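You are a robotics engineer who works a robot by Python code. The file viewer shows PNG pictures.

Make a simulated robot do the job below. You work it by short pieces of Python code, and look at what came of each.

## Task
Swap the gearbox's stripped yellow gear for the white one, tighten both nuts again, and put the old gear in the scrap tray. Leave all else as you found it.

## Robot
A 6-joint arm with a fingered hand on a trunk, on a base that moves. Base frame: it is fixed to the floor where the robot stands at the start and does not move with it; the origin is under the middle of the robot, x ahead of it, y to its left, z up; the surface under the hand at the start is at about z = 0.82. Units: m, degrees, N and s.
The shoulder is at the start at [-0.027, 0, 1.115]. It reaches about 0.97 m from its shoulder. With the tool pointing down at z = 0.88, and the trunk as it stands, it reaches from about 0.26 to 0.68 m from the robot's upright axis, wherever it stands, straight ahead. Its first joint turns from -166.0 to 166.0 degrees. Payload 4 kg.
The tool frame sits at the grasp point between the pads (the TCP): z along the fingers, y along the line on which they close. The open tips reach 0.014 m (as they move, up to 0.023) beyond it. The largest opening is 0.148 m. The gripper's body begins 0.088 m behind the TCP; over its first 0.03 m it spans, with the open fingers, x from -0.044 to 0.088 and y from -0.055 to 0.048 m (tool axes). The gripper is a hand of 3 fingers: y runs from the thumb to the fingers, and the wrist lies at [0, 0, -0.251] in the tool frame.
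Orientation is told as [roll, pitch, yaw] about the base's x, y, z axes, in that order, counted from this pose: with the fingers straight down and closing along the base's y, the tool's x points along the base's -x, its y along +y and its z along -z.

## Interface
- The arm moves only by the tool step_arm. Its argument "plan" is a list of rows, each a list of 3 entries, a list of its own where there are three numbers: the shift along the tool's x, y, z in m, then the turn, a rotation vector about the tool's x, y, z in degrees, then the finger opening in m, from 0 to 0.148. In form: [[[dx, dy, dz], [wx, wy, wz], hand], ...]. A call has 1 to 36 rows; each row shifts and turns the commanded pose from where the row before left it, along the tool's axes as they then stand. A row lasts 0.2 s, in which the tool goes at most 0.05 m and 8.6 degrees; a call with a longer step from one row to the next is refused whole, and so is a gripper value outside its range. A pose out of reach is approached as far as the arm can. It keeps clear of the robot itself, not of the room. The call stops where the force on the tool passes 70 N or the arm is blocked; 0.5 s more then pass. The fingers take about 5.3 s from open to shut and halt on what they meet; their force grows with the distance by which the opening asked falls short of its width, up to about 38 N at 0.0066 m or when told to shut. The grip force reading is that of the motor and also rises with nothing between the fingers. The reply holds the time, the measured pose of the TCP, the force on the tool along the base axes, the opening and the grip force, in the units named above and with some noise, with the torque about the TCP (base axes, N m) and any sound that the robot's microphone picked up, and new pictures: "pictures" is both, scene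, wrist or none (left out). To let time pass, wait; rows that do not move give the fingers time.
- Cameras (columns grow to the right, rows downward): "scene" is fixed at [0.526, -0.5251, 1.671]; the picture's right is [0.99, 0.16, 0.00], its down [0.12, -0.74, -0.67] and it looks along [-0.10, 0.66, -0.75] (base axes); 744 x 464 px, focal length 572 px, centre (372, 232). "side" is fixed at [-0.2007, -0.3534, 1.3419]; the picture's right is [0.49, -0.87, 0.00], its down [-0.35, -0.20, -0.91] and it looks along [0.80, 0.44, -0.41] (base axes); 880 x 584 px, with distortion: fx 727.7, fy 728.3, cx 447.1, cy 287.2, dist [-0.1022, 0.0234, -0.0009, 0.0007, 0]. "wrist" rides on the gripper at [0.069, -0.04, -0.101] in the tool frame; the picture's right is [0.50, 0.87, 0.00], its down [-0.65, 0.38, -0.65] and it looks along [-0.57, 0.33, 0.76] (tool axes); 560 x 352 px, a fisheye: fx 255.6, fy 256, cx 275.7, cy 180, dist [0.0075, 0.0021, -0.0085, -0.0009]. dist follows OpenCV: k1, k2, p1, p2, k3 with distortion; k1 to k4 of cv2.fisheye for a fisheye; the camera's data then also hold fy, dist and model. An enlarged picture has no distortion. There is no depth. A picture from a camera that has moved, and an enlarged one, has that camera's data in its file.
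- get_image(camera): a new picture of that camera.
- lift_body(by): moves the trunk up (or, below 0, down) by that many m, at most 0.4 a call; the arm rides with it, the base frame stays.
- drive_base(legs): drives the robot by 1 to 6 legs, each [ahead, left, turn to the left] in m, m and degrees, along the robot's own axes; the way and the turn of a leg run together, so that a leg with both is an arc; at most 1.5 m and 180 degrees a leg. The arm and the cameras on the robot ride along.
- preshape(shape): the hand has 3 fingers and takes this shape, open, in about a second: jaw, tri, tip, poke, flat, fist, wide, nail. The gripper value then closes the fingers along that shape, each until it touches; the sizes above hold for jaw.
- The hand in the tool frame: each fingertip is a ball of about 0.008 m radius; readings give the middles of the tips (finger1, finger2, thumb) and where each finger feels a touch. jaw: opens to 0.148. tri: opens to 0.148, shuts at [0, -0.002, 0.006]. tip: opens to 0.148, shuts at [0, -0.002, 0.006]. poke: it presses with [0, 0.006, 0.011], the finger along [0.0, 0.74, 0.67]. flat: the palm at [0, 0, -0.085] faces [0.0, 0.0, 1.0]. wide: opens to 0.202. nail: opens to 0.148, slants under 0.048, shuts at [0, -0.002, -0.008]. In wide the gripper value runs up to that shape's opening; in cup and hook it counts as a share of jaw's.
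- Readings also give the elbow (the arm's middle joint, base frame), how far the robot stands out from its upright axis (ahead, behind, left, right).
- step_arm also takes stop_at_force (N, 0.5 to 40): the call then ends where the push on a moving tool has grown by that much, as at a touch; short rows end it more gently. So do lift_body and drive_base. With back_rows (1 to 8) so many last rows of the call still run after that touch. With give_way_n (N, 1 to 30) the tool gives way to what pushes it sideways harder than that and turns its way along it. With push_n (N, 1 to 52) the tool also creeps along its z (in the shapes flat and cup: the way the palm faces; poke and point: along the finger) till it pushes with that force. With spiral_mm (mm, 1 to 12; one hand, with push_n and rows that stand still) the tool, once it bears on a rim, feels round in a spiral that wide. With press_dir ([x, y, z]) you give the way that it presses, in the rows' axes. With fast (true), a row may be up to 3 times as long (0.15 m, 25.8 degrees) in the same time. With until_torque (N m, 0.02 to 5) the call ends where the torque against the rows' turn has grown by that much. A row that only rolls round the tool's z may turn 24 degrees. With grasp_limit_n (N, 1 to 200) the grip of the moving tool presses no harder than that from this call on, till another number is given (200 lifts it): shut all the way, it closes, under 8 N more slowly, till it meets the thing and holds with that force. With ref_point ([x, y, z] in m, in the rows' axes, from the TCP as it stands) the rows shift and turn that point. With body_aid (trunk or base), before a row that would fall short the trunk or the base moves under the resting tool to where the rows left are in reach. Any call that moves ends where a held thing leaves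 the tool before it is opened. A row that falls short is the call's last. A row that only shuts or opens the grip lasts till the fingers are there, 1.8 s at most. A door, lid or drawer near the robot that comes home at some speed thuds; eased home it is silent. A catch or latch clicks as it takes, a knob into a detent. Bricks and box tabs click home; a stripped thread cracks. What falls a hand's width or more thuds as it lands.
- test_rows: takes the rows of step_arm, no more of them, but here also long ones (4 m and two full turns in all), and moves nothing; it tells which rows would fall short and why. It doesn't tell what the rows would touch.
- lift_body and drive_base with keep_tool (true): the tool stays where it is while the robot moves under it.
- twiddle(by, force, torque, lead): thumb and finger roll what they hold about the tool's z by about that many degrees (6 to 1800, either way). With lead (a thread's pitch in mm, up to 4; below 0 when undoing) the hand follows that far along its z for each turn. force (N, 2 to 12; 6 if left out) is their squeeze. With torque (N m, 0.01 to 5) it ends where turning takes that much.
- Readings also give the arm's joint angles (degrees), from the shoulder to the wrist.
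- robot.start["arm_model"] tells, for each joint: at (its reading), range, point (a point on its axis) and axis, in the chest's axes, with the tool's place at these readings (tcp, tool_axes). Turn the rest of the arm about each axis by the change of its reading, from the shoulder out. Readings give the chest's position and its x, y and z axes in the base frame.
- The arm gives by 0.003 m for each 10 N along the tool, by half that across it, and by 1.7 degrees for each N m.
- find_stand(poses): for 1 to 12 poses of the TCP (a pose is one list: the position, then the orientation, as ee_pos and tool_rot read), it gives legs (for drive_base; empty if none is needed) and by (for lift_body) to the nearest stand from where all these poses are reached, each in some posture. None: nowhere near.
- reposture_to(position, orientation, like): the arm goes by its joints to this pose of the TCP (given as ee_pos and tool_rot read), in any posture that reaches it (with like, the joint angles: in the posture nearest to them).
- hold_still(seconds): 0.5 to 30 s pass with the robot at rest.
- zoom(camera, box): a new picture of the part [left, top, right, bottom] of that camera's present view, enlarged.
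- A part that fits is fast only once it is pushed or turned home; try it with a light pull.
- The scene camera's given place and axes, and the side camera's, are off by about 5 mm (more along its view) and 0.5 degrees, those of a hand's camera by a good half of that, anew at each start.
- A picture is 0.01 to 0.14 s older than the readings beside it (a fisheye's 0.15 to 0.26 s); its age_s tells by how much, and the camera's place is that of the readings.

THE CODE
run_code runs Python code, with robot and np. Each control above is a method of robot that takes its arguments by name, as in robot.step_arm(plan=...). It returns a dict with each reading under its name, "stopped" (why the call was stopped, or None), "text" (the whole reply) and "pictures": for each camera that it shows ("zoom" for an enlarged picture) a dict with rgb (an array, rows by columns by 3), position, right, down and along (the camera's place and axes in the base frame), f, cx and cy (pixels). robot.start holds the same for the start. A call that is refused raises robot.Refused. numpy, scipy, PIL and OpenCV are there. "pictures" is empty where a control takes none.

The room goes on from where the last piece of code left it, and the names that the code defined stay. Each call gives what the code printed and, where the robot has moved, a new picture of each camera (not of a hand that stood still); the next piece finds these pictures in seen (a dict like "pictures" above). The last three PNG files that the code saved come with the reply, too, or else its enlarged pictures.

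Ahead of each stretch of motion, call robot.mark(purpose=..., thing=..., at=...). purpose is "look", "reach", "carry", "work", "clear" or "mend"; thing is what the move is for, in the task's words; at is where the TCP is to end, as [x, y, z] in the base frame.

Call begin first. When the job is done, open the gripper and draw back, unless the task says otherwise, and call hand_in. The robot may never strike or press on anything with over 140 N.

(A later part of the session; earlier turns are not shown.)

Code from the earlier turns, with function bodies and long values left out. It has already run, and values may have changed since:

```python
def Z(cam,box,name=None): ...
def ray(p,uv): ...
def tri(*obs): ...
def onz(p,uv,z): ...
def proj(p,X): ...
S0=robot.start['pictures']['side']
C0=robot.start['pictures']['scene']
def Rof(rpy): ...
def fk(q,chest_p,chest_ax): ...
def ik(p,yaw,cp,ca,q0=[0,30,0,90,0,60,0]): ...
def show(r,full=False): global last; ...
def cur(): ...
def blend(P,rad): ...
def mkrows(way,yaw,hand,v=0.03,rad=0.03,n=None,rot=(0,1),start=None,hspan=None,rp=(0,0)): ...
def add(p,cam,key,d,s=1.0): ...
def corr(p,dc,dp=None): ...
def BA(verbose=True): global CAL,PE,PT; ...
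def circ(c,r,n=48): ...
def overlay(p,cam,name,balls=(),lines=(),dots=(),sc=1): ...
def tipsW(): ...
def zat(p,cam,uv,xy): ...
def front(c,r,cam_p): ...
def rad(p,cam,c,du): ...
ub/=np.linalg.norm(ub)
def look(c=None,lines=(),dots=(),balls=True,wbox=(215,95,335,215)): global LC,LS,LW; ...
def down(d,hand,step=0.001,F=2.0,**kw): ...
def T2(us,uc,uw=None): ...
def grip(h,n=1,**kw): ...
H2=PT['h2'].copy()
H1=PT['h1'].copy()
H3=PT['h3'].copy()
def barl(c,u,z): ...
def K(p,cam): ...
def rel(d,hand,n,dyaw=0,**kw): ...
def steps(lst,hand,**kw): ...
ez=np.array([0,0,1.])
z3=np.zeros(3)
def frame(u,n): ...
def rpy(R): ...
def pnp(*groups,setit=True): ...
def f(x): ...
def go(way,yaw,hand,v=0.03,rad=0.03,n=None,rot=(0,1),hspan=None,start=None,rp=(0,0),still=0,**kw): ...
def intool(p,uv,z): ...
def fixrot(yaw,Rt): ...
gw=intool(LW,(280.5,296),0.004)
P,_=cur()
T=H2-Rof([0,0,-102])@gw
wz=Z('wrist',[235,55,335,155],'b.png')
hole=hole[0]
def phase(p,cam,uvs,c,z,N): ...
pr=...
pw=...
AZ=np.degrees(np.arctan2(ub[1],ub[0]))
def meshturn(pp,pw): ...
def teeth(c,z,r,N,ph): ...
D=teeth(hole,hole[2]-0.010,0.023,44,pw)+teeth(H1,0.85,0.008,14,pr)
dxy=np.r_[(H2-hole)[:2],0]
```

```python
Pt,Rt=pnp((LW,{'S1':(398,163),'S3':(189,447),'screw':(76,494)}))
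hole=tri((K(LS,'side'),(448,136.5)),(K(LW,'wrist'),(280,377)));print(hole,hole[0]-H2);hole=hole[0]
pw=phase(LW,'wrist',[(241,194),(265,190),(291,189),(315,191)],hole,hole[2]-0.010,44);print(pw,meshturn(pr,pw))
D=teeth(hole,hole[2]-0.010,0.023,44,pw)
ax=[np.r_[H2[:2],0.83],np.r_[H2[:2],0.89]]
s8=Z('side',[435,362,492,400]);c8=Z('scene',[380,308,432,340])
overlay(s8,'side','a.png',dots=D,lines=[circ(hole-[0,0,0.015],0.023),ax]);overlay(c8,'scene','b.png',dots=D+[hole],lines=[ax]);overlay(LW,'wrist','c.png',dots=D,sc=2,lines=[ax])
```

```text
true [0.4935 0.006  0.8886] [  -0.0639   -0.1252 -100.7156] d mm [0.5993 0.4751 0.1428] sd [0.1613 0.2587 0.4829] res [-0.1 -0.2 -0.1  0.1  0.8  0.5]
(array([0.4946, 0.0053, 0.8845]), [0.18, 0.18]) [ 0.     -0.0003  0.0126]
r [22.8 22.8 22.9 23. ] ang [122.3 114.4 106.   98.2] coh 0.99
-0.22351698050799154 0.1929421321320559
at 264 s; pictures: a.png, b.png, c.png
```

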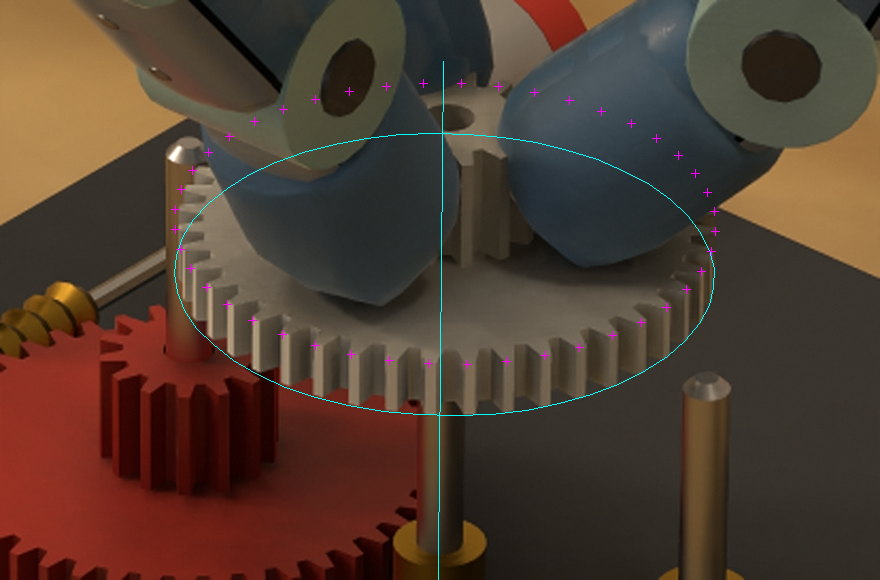

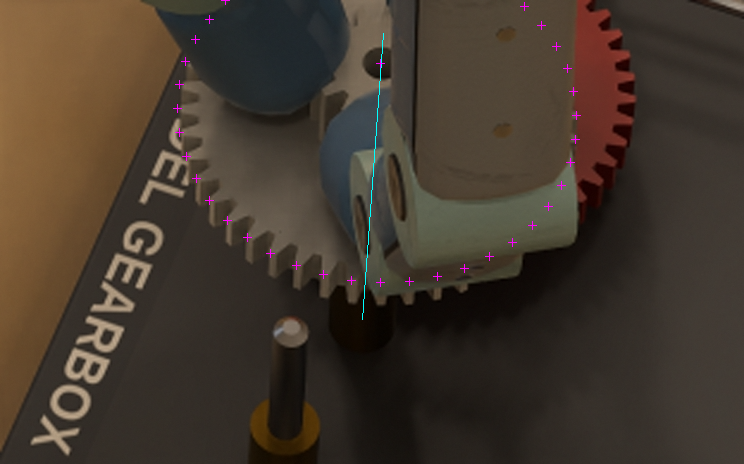

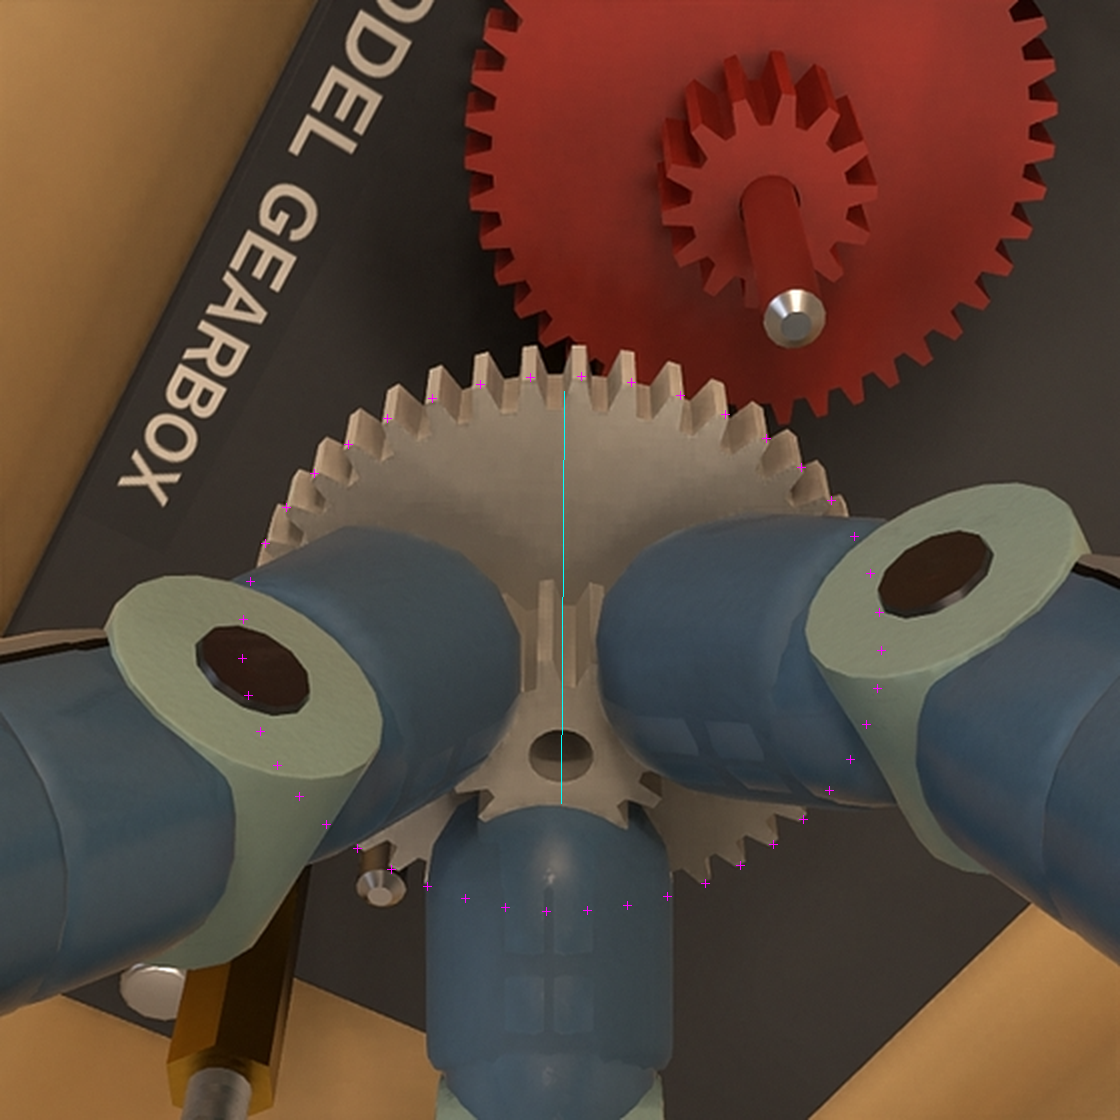

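```python
r=steps([(np.array([-0.0001,0.0003,0]),0.2*ez)]+[(-0.001*ez,z3)]*4+[(-0.0025*ez,z3)]*6+[(-0.0012*ez,z3)]*9,0.0,stop_at_force=4.0)
look(c=[H2[0],H2[1],0.856],wbox=(205,70,345,210),balls=False)
```

```text
time_s: 268.1 | ee_pos: [0.4934, 0.0058, 0.861] | tool_rot: [-0.1, -0.1, -100.8] | wrist_force: [-0.5, -0.2, 0.9] | moment: [-0.02, -0.01, 0.02] | opening: 0.0103 | grasp_force: 5.5 | fingertips: [[0.0113, 0.0059, 0.0052], [-0.0108, 0.0063, 0.0053], [0.0001, -0.0112, 0.006]] | touch: [[0.0054, 0.0043, 0.0062], [-0.0063, 0.0039, 0.0061], [-0.0001, -0.0056, 0.0064]] | joints allow a turn about the tool's z of: [160.0, -180.0] | stopped in row 20: the force on the tool changed by as much as was asked; the commanded pose now lies on the row's line, as far along as the tool got
at 268 s; pictures: scene, wrist, side, a.png, b.png, c.png
```

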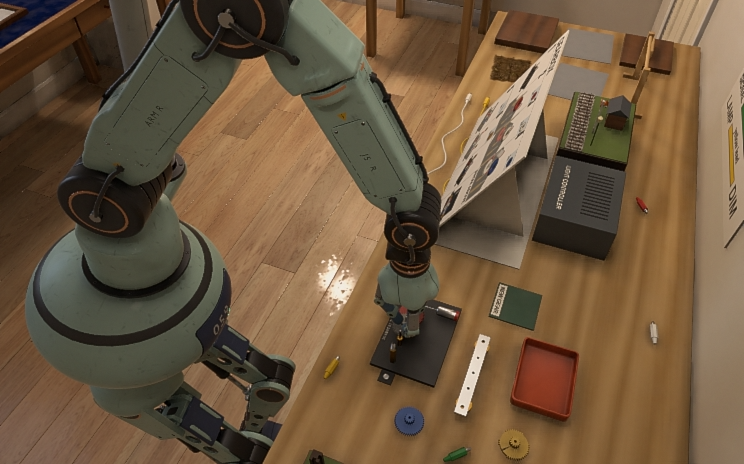

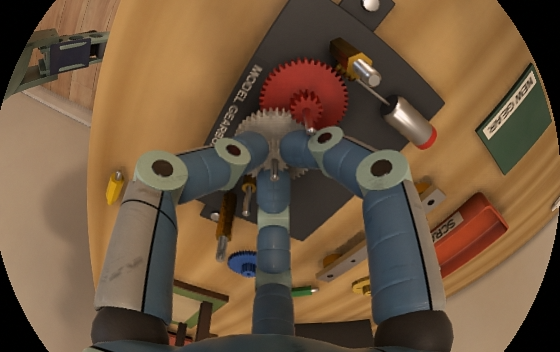

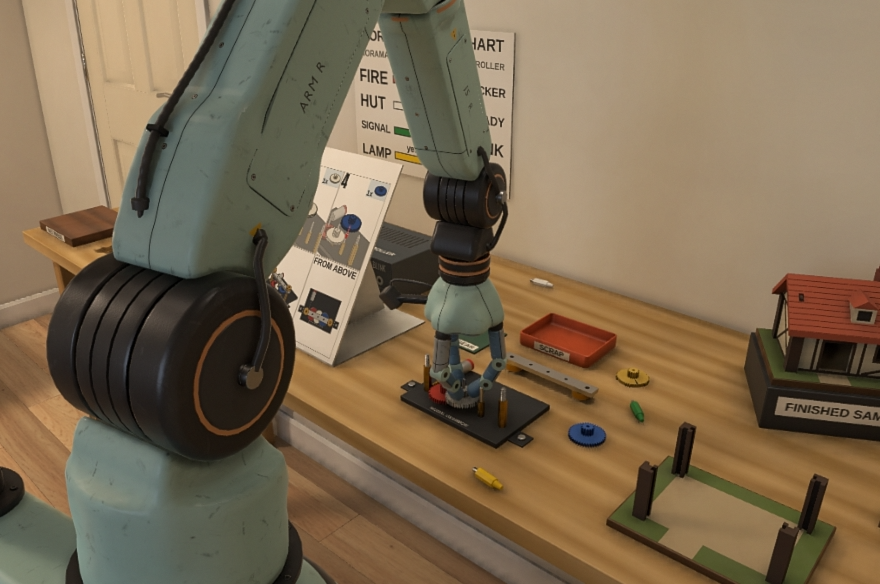

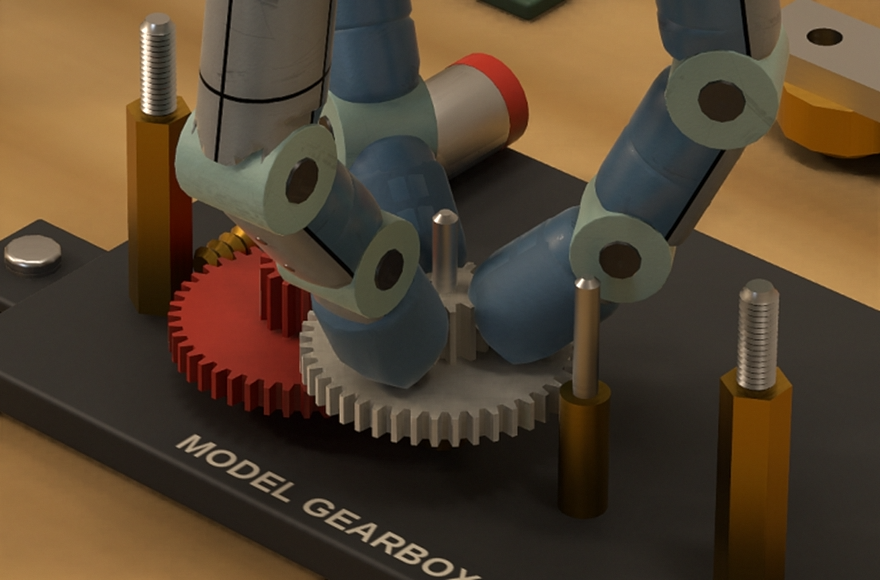

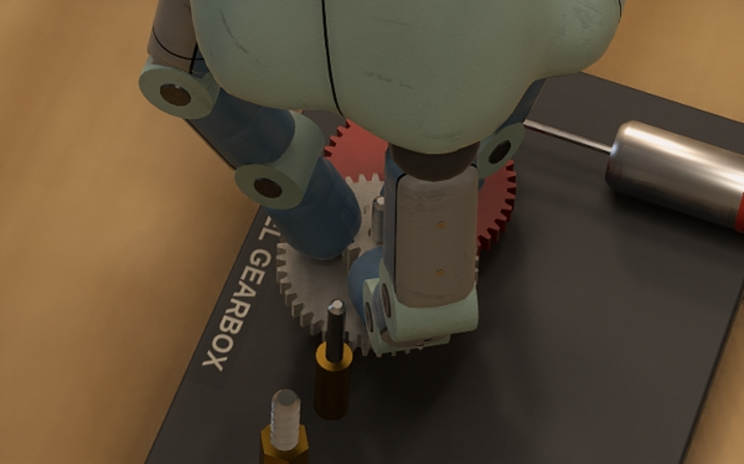

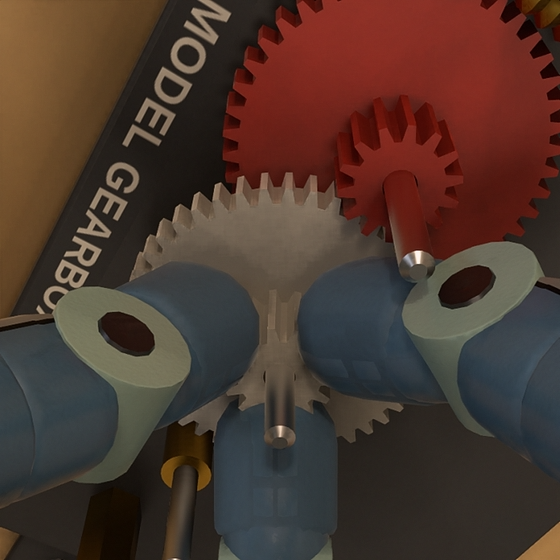

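```python
P,_=cur()
robot.mark(purpose='clear',thing='white gear',at=P.tolist())
r=grip(0.022)
BG=np.array([0.5205,-0.1509,0.836]);T=BG-Rof([0,0,-102])@np.array([-0.0005,0.0003,0])
robot.mark(purpose='reach',thing='blue gear',at=[T[0],T[1],0.840])
r=go([[P[0],P[1],0.93],[T[0],T[1],0.915],[T[0],T[1],0.854]],-102,0.022,v=0.025,rad=0.025,still=1)
look(wbox=(205,90,345,230),dots=[BG],balls=False)
sw=Z('side',[425,370,495,416],'b.png')
```

```text
time_s: 269.1 | ee_pos: [0.4943, 0.0068, 0.8603] | tool_rot: [-0.1, -0.1, -100.8] | wrist_force: [0.3, -1.4, 1.5] | mean force: [0.01, -0.12, 0.5] | moment: [-0.03, -0.01, 0.0] | opening: 0.0223 | grasp_force: 0.1 | fingertips: [[0.0153, 0.0095, 0.0052], [-0.0152, 0.0088, 0.005], [-0.0004, -0.0176, 0.0065]] | joints allow a turn about the tool's z of: [160.0, -180.0]
time_s: 272.7 | ee_pos: [0.5196, -0.1509, 0.854] | tool_rot: [0.0, 0.2, -101.8] | wrist_force: [0.7, -0.1, 1.0] | moment: [0.02, 0.0, -0.01] | opening: 0.0214 | grasp_force: 0.1 | fingertips: [[0.0159, 0.0091, 0.006], [-0.0172, 0.0096, 0.0065], [-0.0004, -0.0176, 0.0065]] | joints allow a turn about the tool's z of: [180.0, -160.0]
at 273 s; pictures: scene, wrist, side, a.png, c.png, b.png
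```

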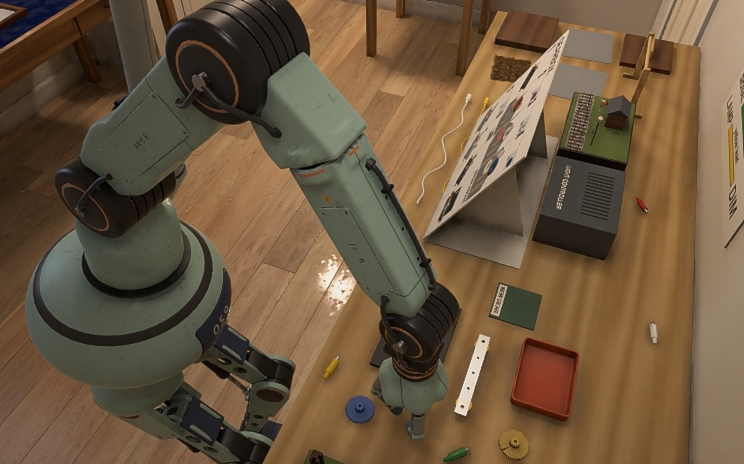

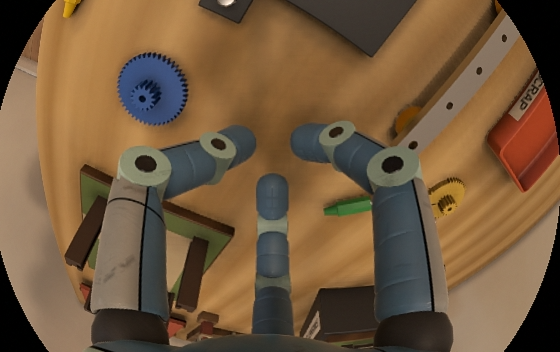

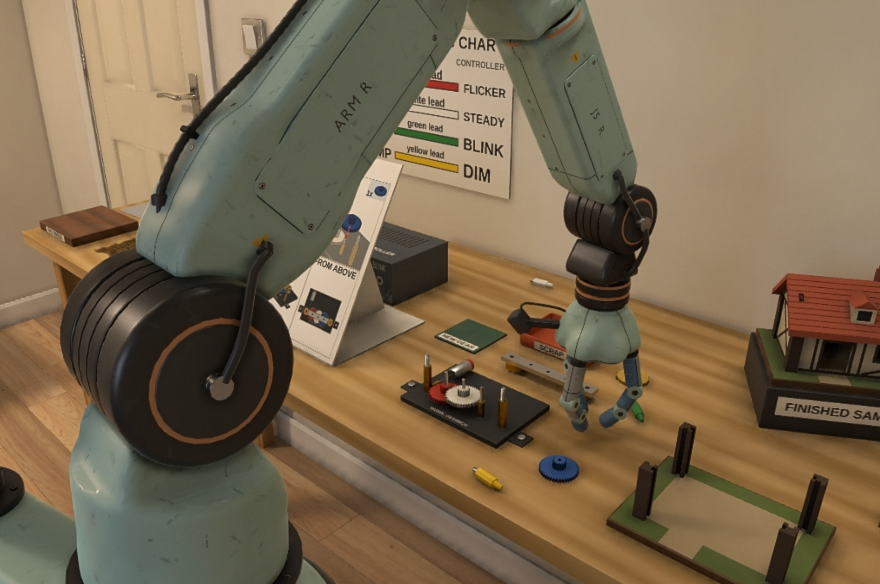

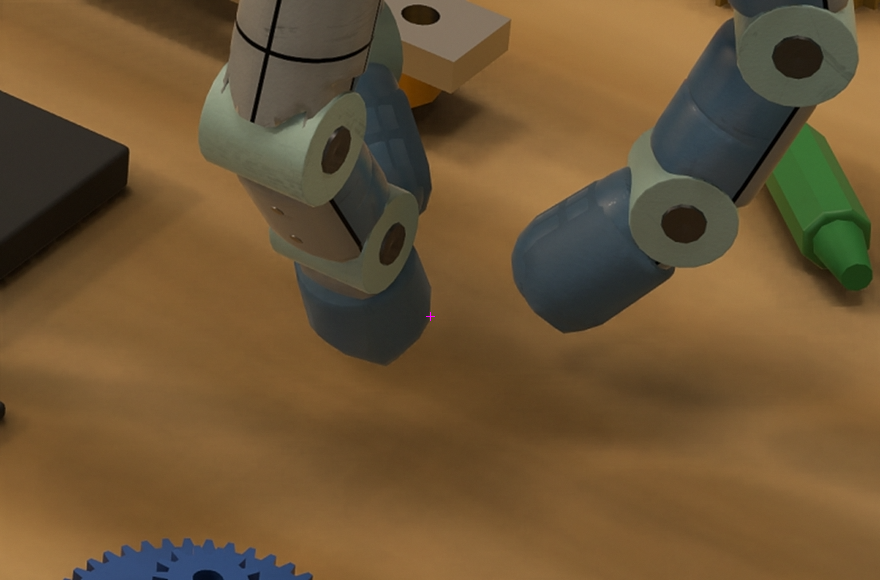

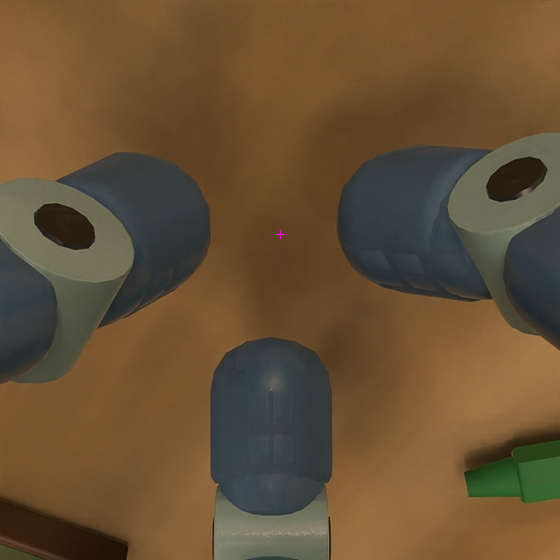

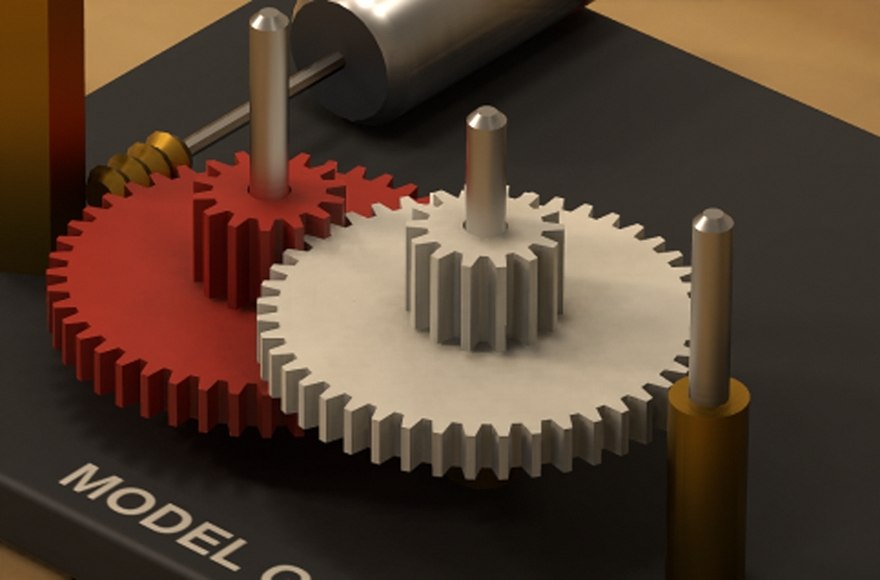

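```python
sb_=Z('side',[520,442,600,495],'a.png');cb_=Z('scene',[325,386,399,432],'b.png');wb_=Z('wrist',[105,42,200,137],'c.png');wb_['tool']=cur()
print(onz(K(S0,'side'),(559,460),0.836),onz(K(C0,'scene'),(360,406),0.836))
```

```text
[ 0.4418 -0.1439  0.836 ] [ 0.4427 -0.1445  0.836 ]
at 273 s; pictures: a.png, b.png, c.png
```

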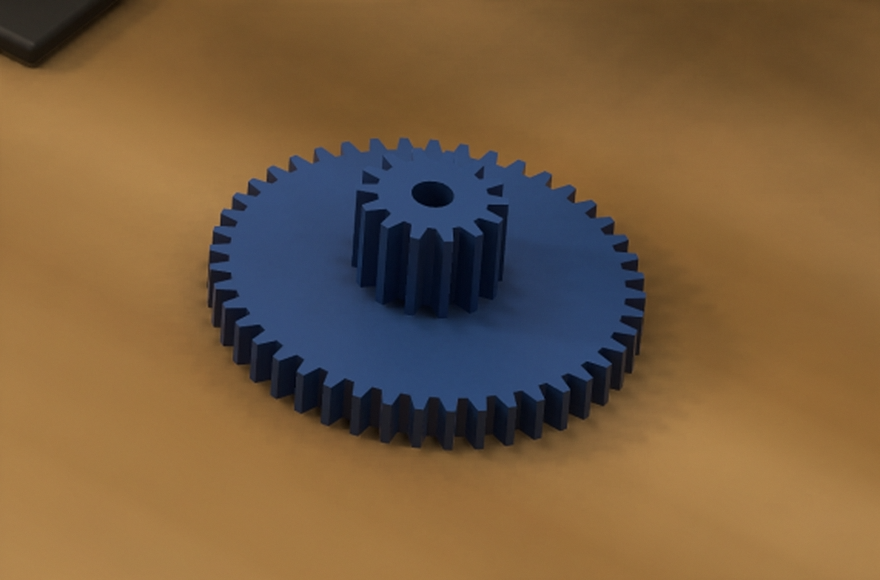

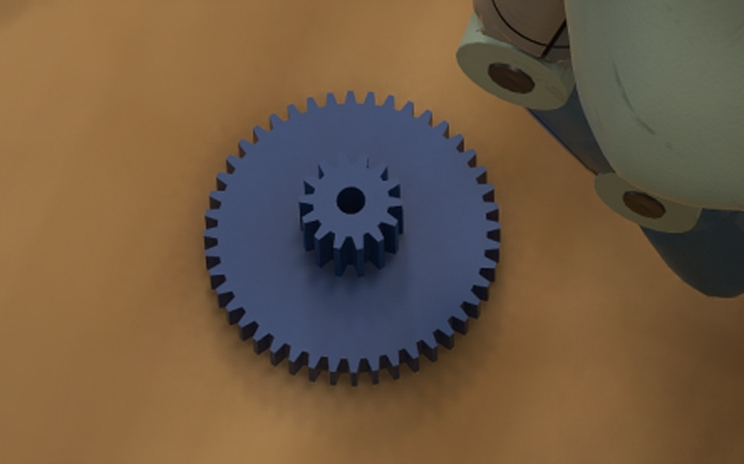

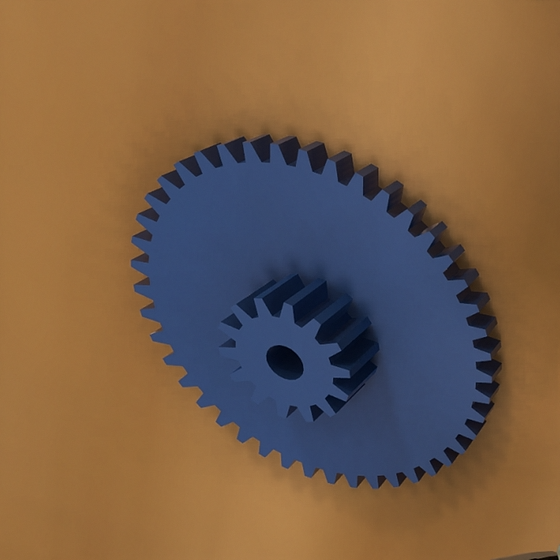

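```python
BG=tri((K(sb_,'side'),(432,194)),(K(cb_,'scene'),(351,200.5)));print(BG,onz(K(wb_,'wrist'),(285,361.5),BG[0][2]));BG=BG[0]
print('posts',onz(K(S0,'side'),(681,473),0.828),onz(K(S0,'side'),(641,516),0.828))
T=BG-Rof([0,0,-102])@np.array([-0.0005,0.0003,0]);P,_=cur()
robot.mark(purpose='mend',thing='blue gear',at=[T[0],T[1],0.840])
rows=mkrows([[(P[0]+T[0])/2,(P[1]+T[1])/2,0.868],[T[0],T[1],0.868],[T[0],T[1],0.854]],-102,0.023,v=0.02,rad=0.012)
print(robot.test_rows(plan=rows)['text'])
r=show(robot.step_arm(plan=rows+[[[0,0,0],[0,0,0],0.023]]))
look(wbox=(205,90,345,230),dots=[BG],balls=False)
```

```text
(array([ 0.4426, -0.1442,  0.8359]), [0.02, 0.02]) [ 0.4444 -0.1426  0.8359]
posts [ 0.4939 -0.2703  0.828 ] [ 0.4038 -0.2497  0.828 ]
every row is in reach
fingertips at the last pose, as now bent (base frame): [[0.455, -0.129, 0.849], [0.448, -0.162, 0.849], [0.425, -0.139, 0.849]]
time_s: 274.5 | ee_pos: [0.4427, -0.144, 0.8561] | tool_rot: [0.1, -0.2, -101.8] | wrist_force: [0.1, 0.0, -0.4] | moment: [0.03, 0.04, 0.01] | opening: 0.0231 | grasp_force: 0.0 | fingertips: [[0.0172, 0.0105, 0.0062], [-0.0166, 0.0106, 0.0062], [0.0004, -0.0199, 0.0063]] | joints allow a turn about the tool's z of: [190.0, -150.0]
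at 275 s; pictures: scene, wrist, side, a.png, b.png, c.png
```

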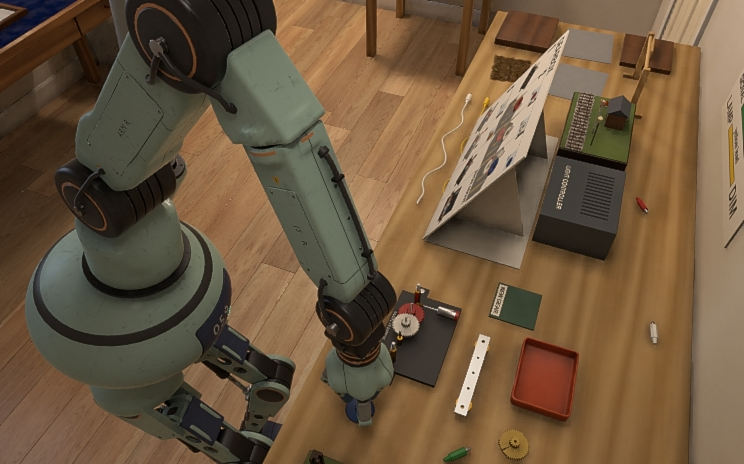

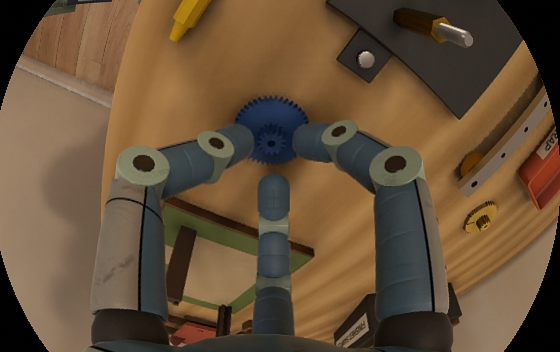

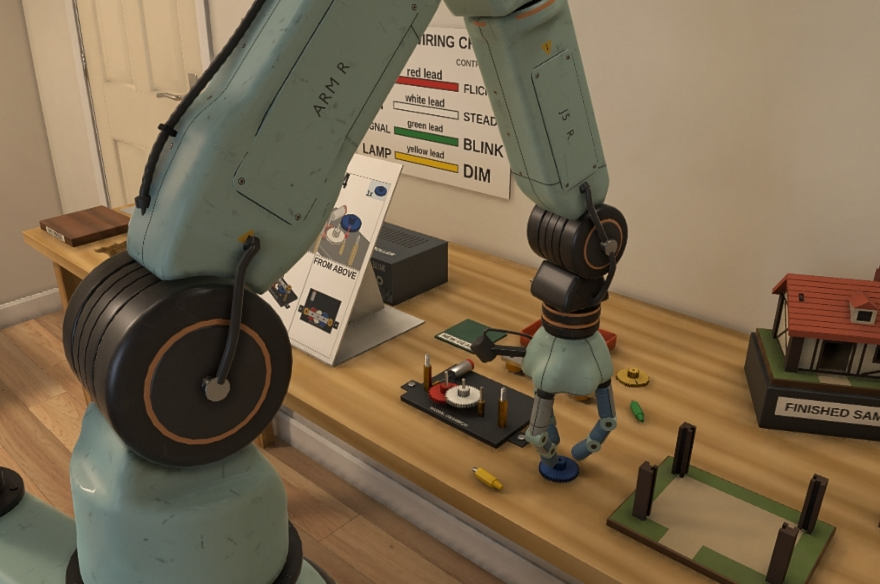

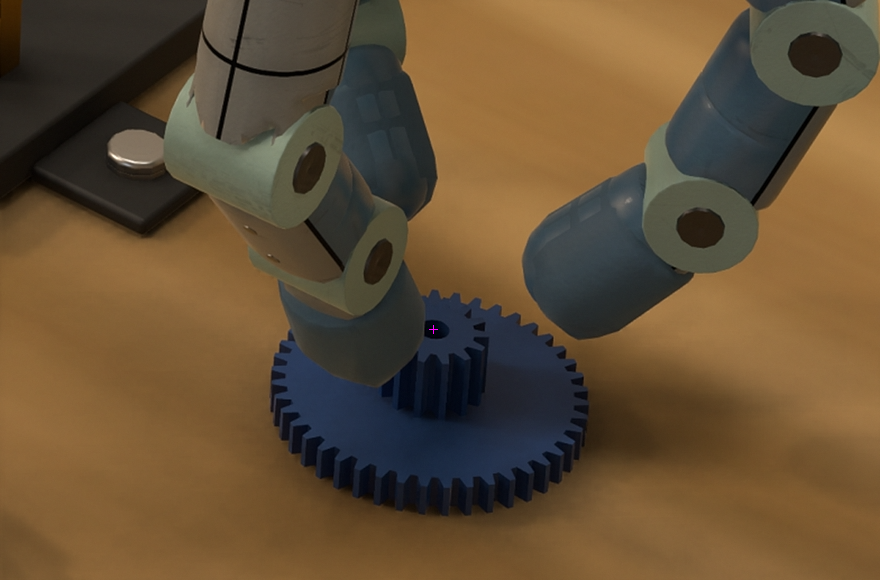

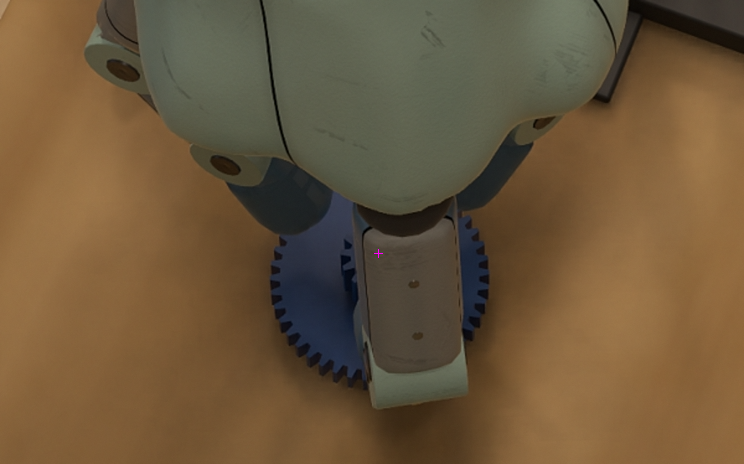

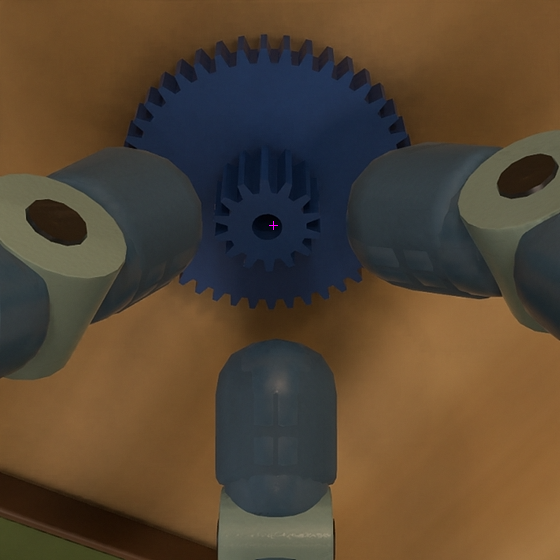

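```python
GC=np.array([-0.0005,0.0004,0.004])
P,Rt=cur()
robot.mark(purpose='reach',thing='blue gear',at=[P[0],P[1],0.840])
v=intool(LW,(267.5,227),P[2]-BG[2]);dxy=Rt@(v-GC);dxy[2]=0;print(v,dxy)
r=steps([(dxy/2-0.004*ez,z3),(dxy/2-0.004*ez,z3),(-0.003*ez,z3),(-0.002*ez,z3)]+[(-0.0008*ez,z3)]*9,0.023,stop_at_force=2.0)
if r['ee_pos'][2]<0.8425: r=grip(0.0,3,grasp_limit_n=6)
look(wbox=(205,90,345,230),balls=False)
```

```text
[-0.0009 -0.0008  0.0202] [-0.0012 -0.0002  0.    ]
time_s: 276.6 | ee_pos: [0.4409, -0.1422, 0.8407] | tool_rot: [0.2, -0.1, -101.9] | wrist_force: [-0.5, 0.5, 0.4] | moment: [0.0, 0.05, 0.02] | opening: 0.0231 | grasp_force: 0.1 | fingertips: [[0.0172, 0.0105, 0.0062], [-0.0166, 0.0106, 0.0062], [0.0004, -0.0199, 0.0063]] | joints allow a turn about the tool's z of: [190.0, -150.0] | stopped in row 8: the force on the tool changed by as much as was asked; the commanded pose now lies on the row's line, as far along as the tool got
time_s: 277.9 | ee_pos: [0.4408, -0.1422, 0.8407] | tool_rot: [0.2, -0.1, -101.9] | wrist_force: [-0.3, 0.1, 0.7] | mean force: [0.01, -0.02, 0.75] | moment: [-0.01, -0.02, 0.0] | opening: 0.0099 | grasp_force: 5.8 | fingertips: [[0.0102, 0.0061, 0.0064], [-0.0106, 0.0055, 0.0061], [0.0002, -0.013, 0.0056]] | touch: [[0.0064, 0.0026, 0.0056], [-0.0056, 0.0029, 0.0071], [-0.0005, -0.0072, 0.0066]] | joints allow a turn about the tool's z of: [190.0, -150.0]
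at 278 s; pictures: scene, wrist, side, a.png, b.png, c.png
```

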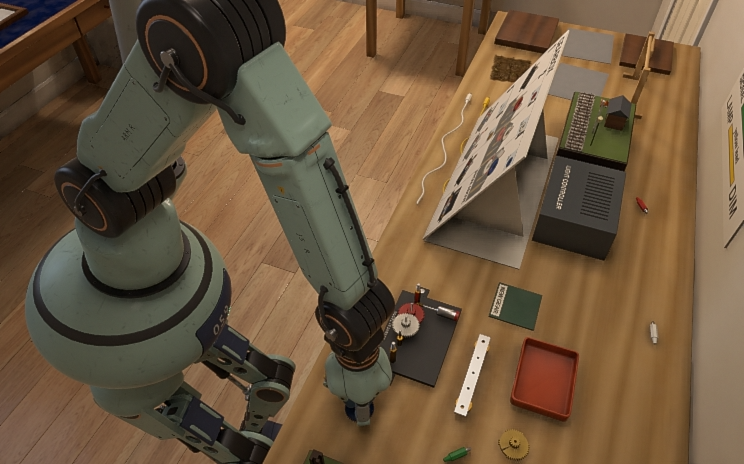

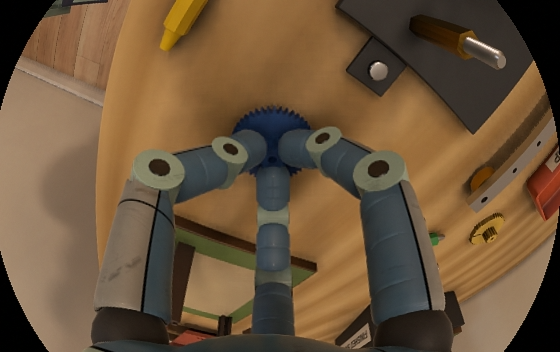

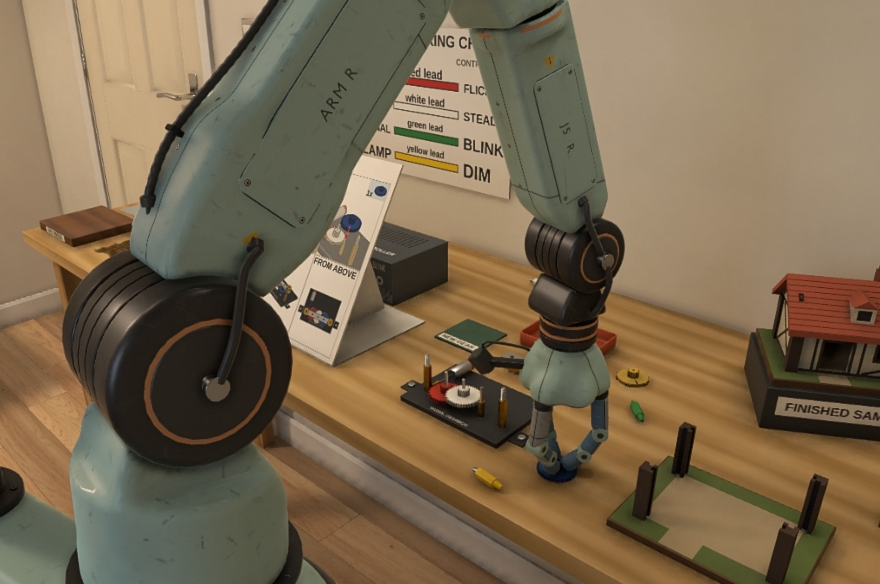

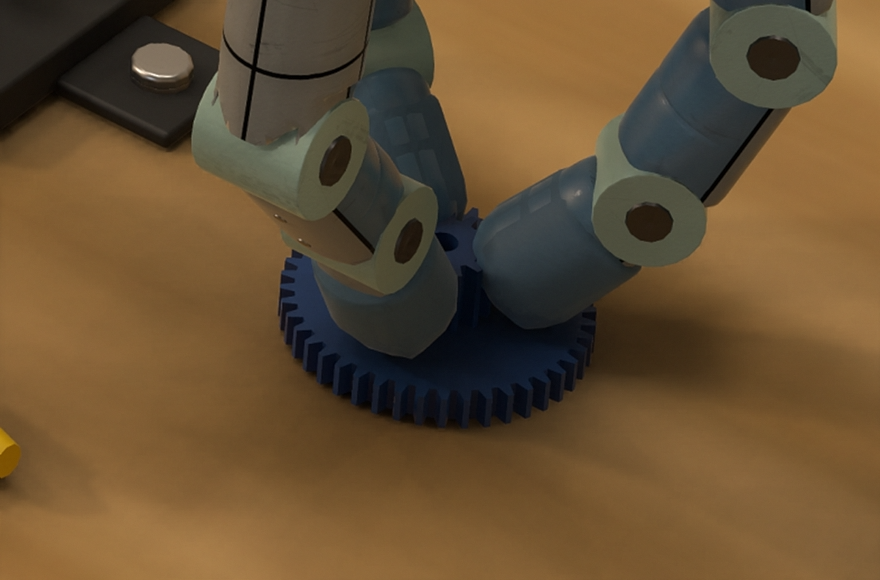

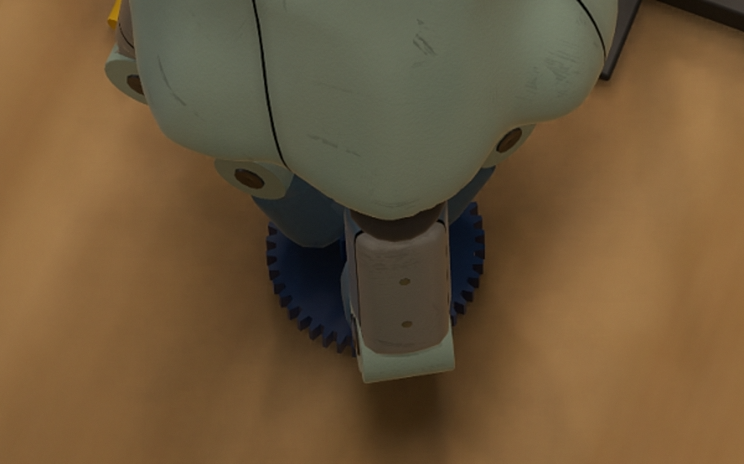

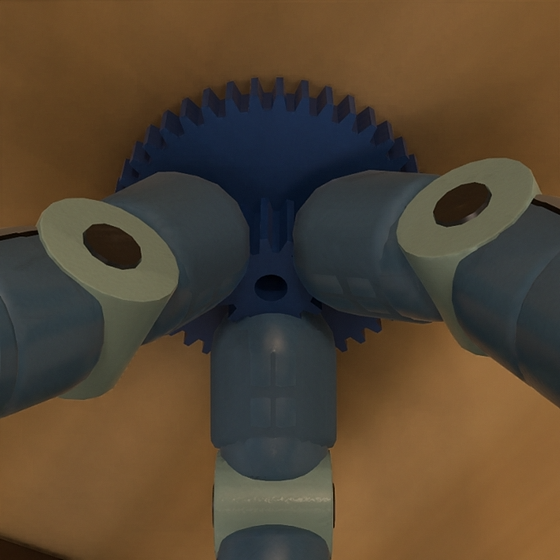

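```python
gw=intool(LW,(271.5,287.5),0.0045);print(gw)
P,_=cur();T=H3-Rof([0,0,-102])@gw
robot.mark(purpose='carry',thing='blue gear',at=[T[0],T[1],0.8695])
r=go([[P[0],P[1],0.925],[T[0],T[1],0.928],[T[0],T[1],0.896]],-102,0.0,v=0.022,rad=0.02,still=2)
look(c=[H3[0],H3[1],0.876],wbox=(205,70,345,210),balls=False,lines=[[np.r_[H3[:2],0.871],np.r_[H3[:2],0.885]]])
wz=Z('wrist',[240,35,350,145],'b.png');wz['tool']=cur()
```

```text
[-0.     -0.0004  0.0045]
time_s: 281.6 | ee_pos: [0.4881, -0.0237, 0.8963] | tool_rot: [0.0, 0.1, -101.9] | wrist_force: [0.4, -0.5, 0.2] | mean force: [0.06, -0.3, -0.59] | moment: [-0.03, 0.0, -0.03] | opening: 0.0099 | grasp_force: 6.0 | fingertips: [[0.0109, 0.0056, 0.0053], [-0.0097, 0.0052, 0.0062], [0.0, -0.0134, 0.0058]] | touch: [[0.0061, 0.0019, 0.0061], [-0.0048, 0.0031, 0.0058], [0.0001, -0.0061, 0.0061]] | joints allow a turn about the tool's z of: [160.0, -180.0]
at 282 s; pictures: scene, wrist, side, a.png, c.png, b.png
```

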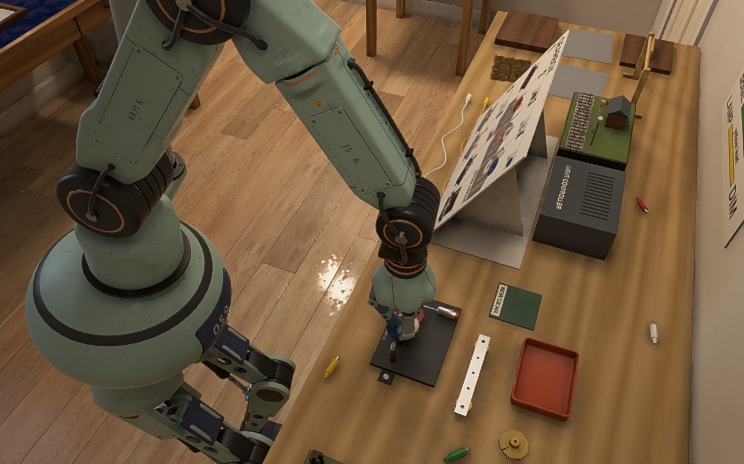

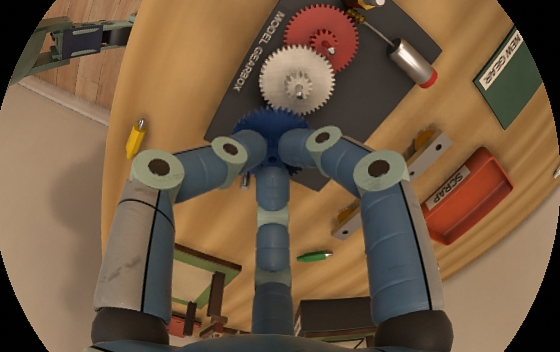

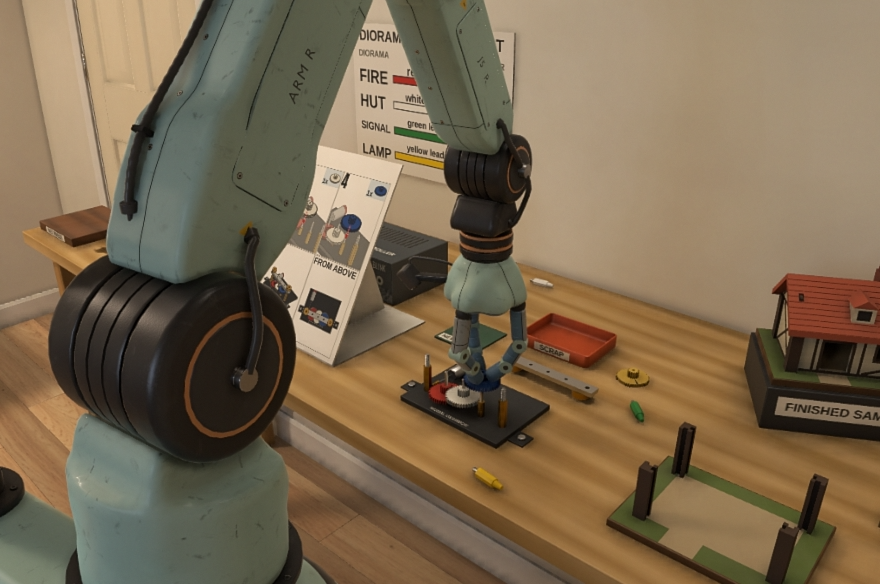

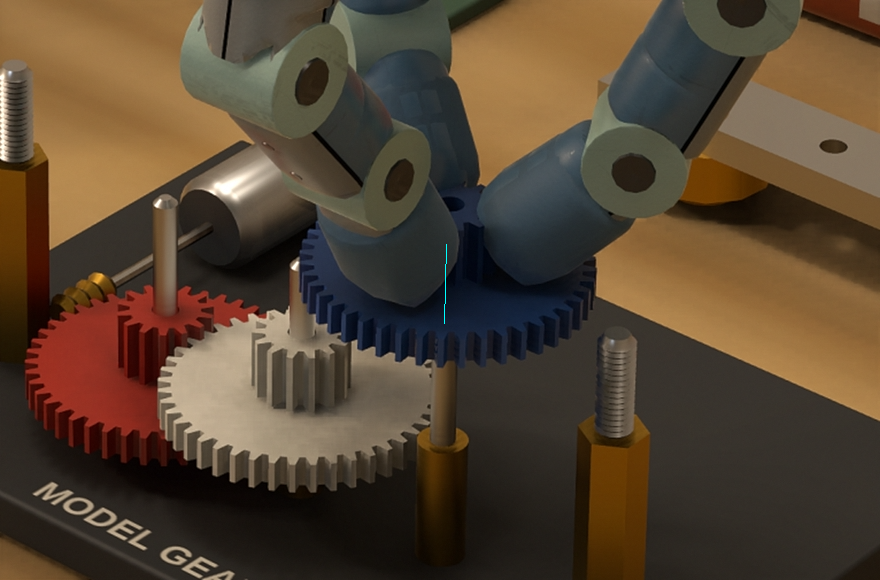

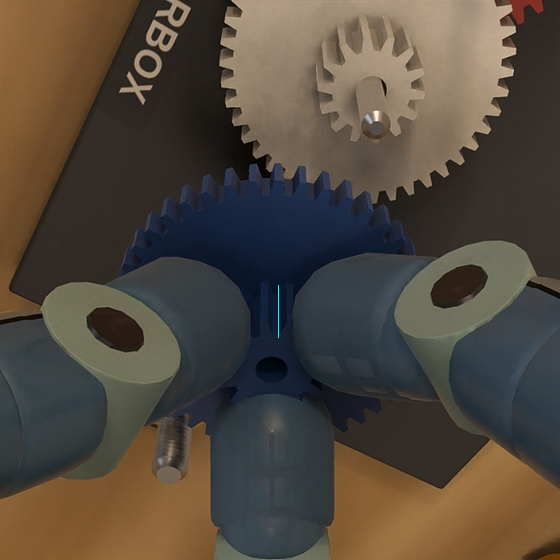

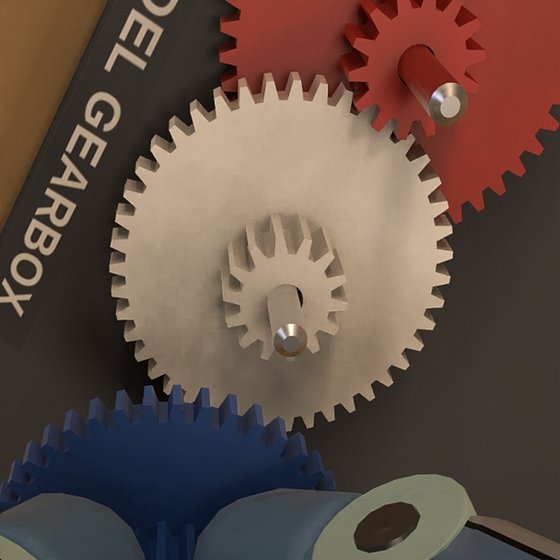

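```python
Pt,Rt=pnp((LW,{'S2':(376,128.5),'SB':(169.5,474.5),'pBR':(442,490),'pFR':(8,288)}),(wz,{'S1':(449.5,107),'S2':(290,344)}))
hole=tri((K(LS,'side'),(450.5,204.5)),(K(LW,'wrist'),(271,369.5)));print(hole,hole[0]-H3);hole=hole[0]
pp=phase(wz,'wrist',[(281,239),(307,240),(330,255),(344,281),(346,308),(335,333),(316,352),(264,357),(242,345),(229,322),(227,295),(235,268),(255,247)],H2,0.8575,14)
pw=phase(LW,'wrist',[(229,186),(253.5,181),(278.5,180),(303,182),(326,187)],hole,hole[2]-0.010,44);print(pp,pw,meshturn(pp,pw))
D=teeth(hole,hole[2]-0.010,0.023,44,pw)+teeth(H2,0.8575,0.008,14,pp)
ax=[np.r_[H3[:2],0.83],np.r_[H3[:2],0.895]]
s8=Z('side',[450,360,512,401]);c8=Z('scene',[374,316,430,351])
overlay(s8,'side','a.png',dots=D,lines=[circ(hole-[0,0,0.015],0.023),ax]);overlay(c8,'scene','b.png',dots=D+[hole],lines=[ax]);overlay(LW,'wrist','c.png',dots=D,sc=2,lines=[ax])
```

```text
true [ 0.4892 -0.0226  0.8967] [   0.0298    0.0865 -101.9464] d mm [1.1329 1.0671 0.4456] sd [0.119  0.1036 0.2696] res [ 0.1 -0.1 -0.8 -0.2 -0.4 -0.4  0.7  1.1 -0.1 -0.2  0.6  0.3]
(array([ 0.4888, -0.0229,  0.8919]), [0.07, 0.07]) [ 0.0005 -0.0002  0.02  ]
r [7.8 8.  8.  8.  8.1 8.  8.  7.4 7.4 7.2 7.1 7.5 7.8] ang [ 112.9   89.7   64.8   37.7   13.2  -11.2  -35.5  -87.7 -113.9 -141.6
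 -169.5  163.4  137.3] coh 0.86
r [22.7 22.9 22.9 23.  23.1] ang [121.8 113.6 105.5  97.6  90. ] coh 0.96
12.536641660633594 -0.6907984873904975 -3.388865736834963
at 282 s; pictures: a.png, b.png, c.png
```

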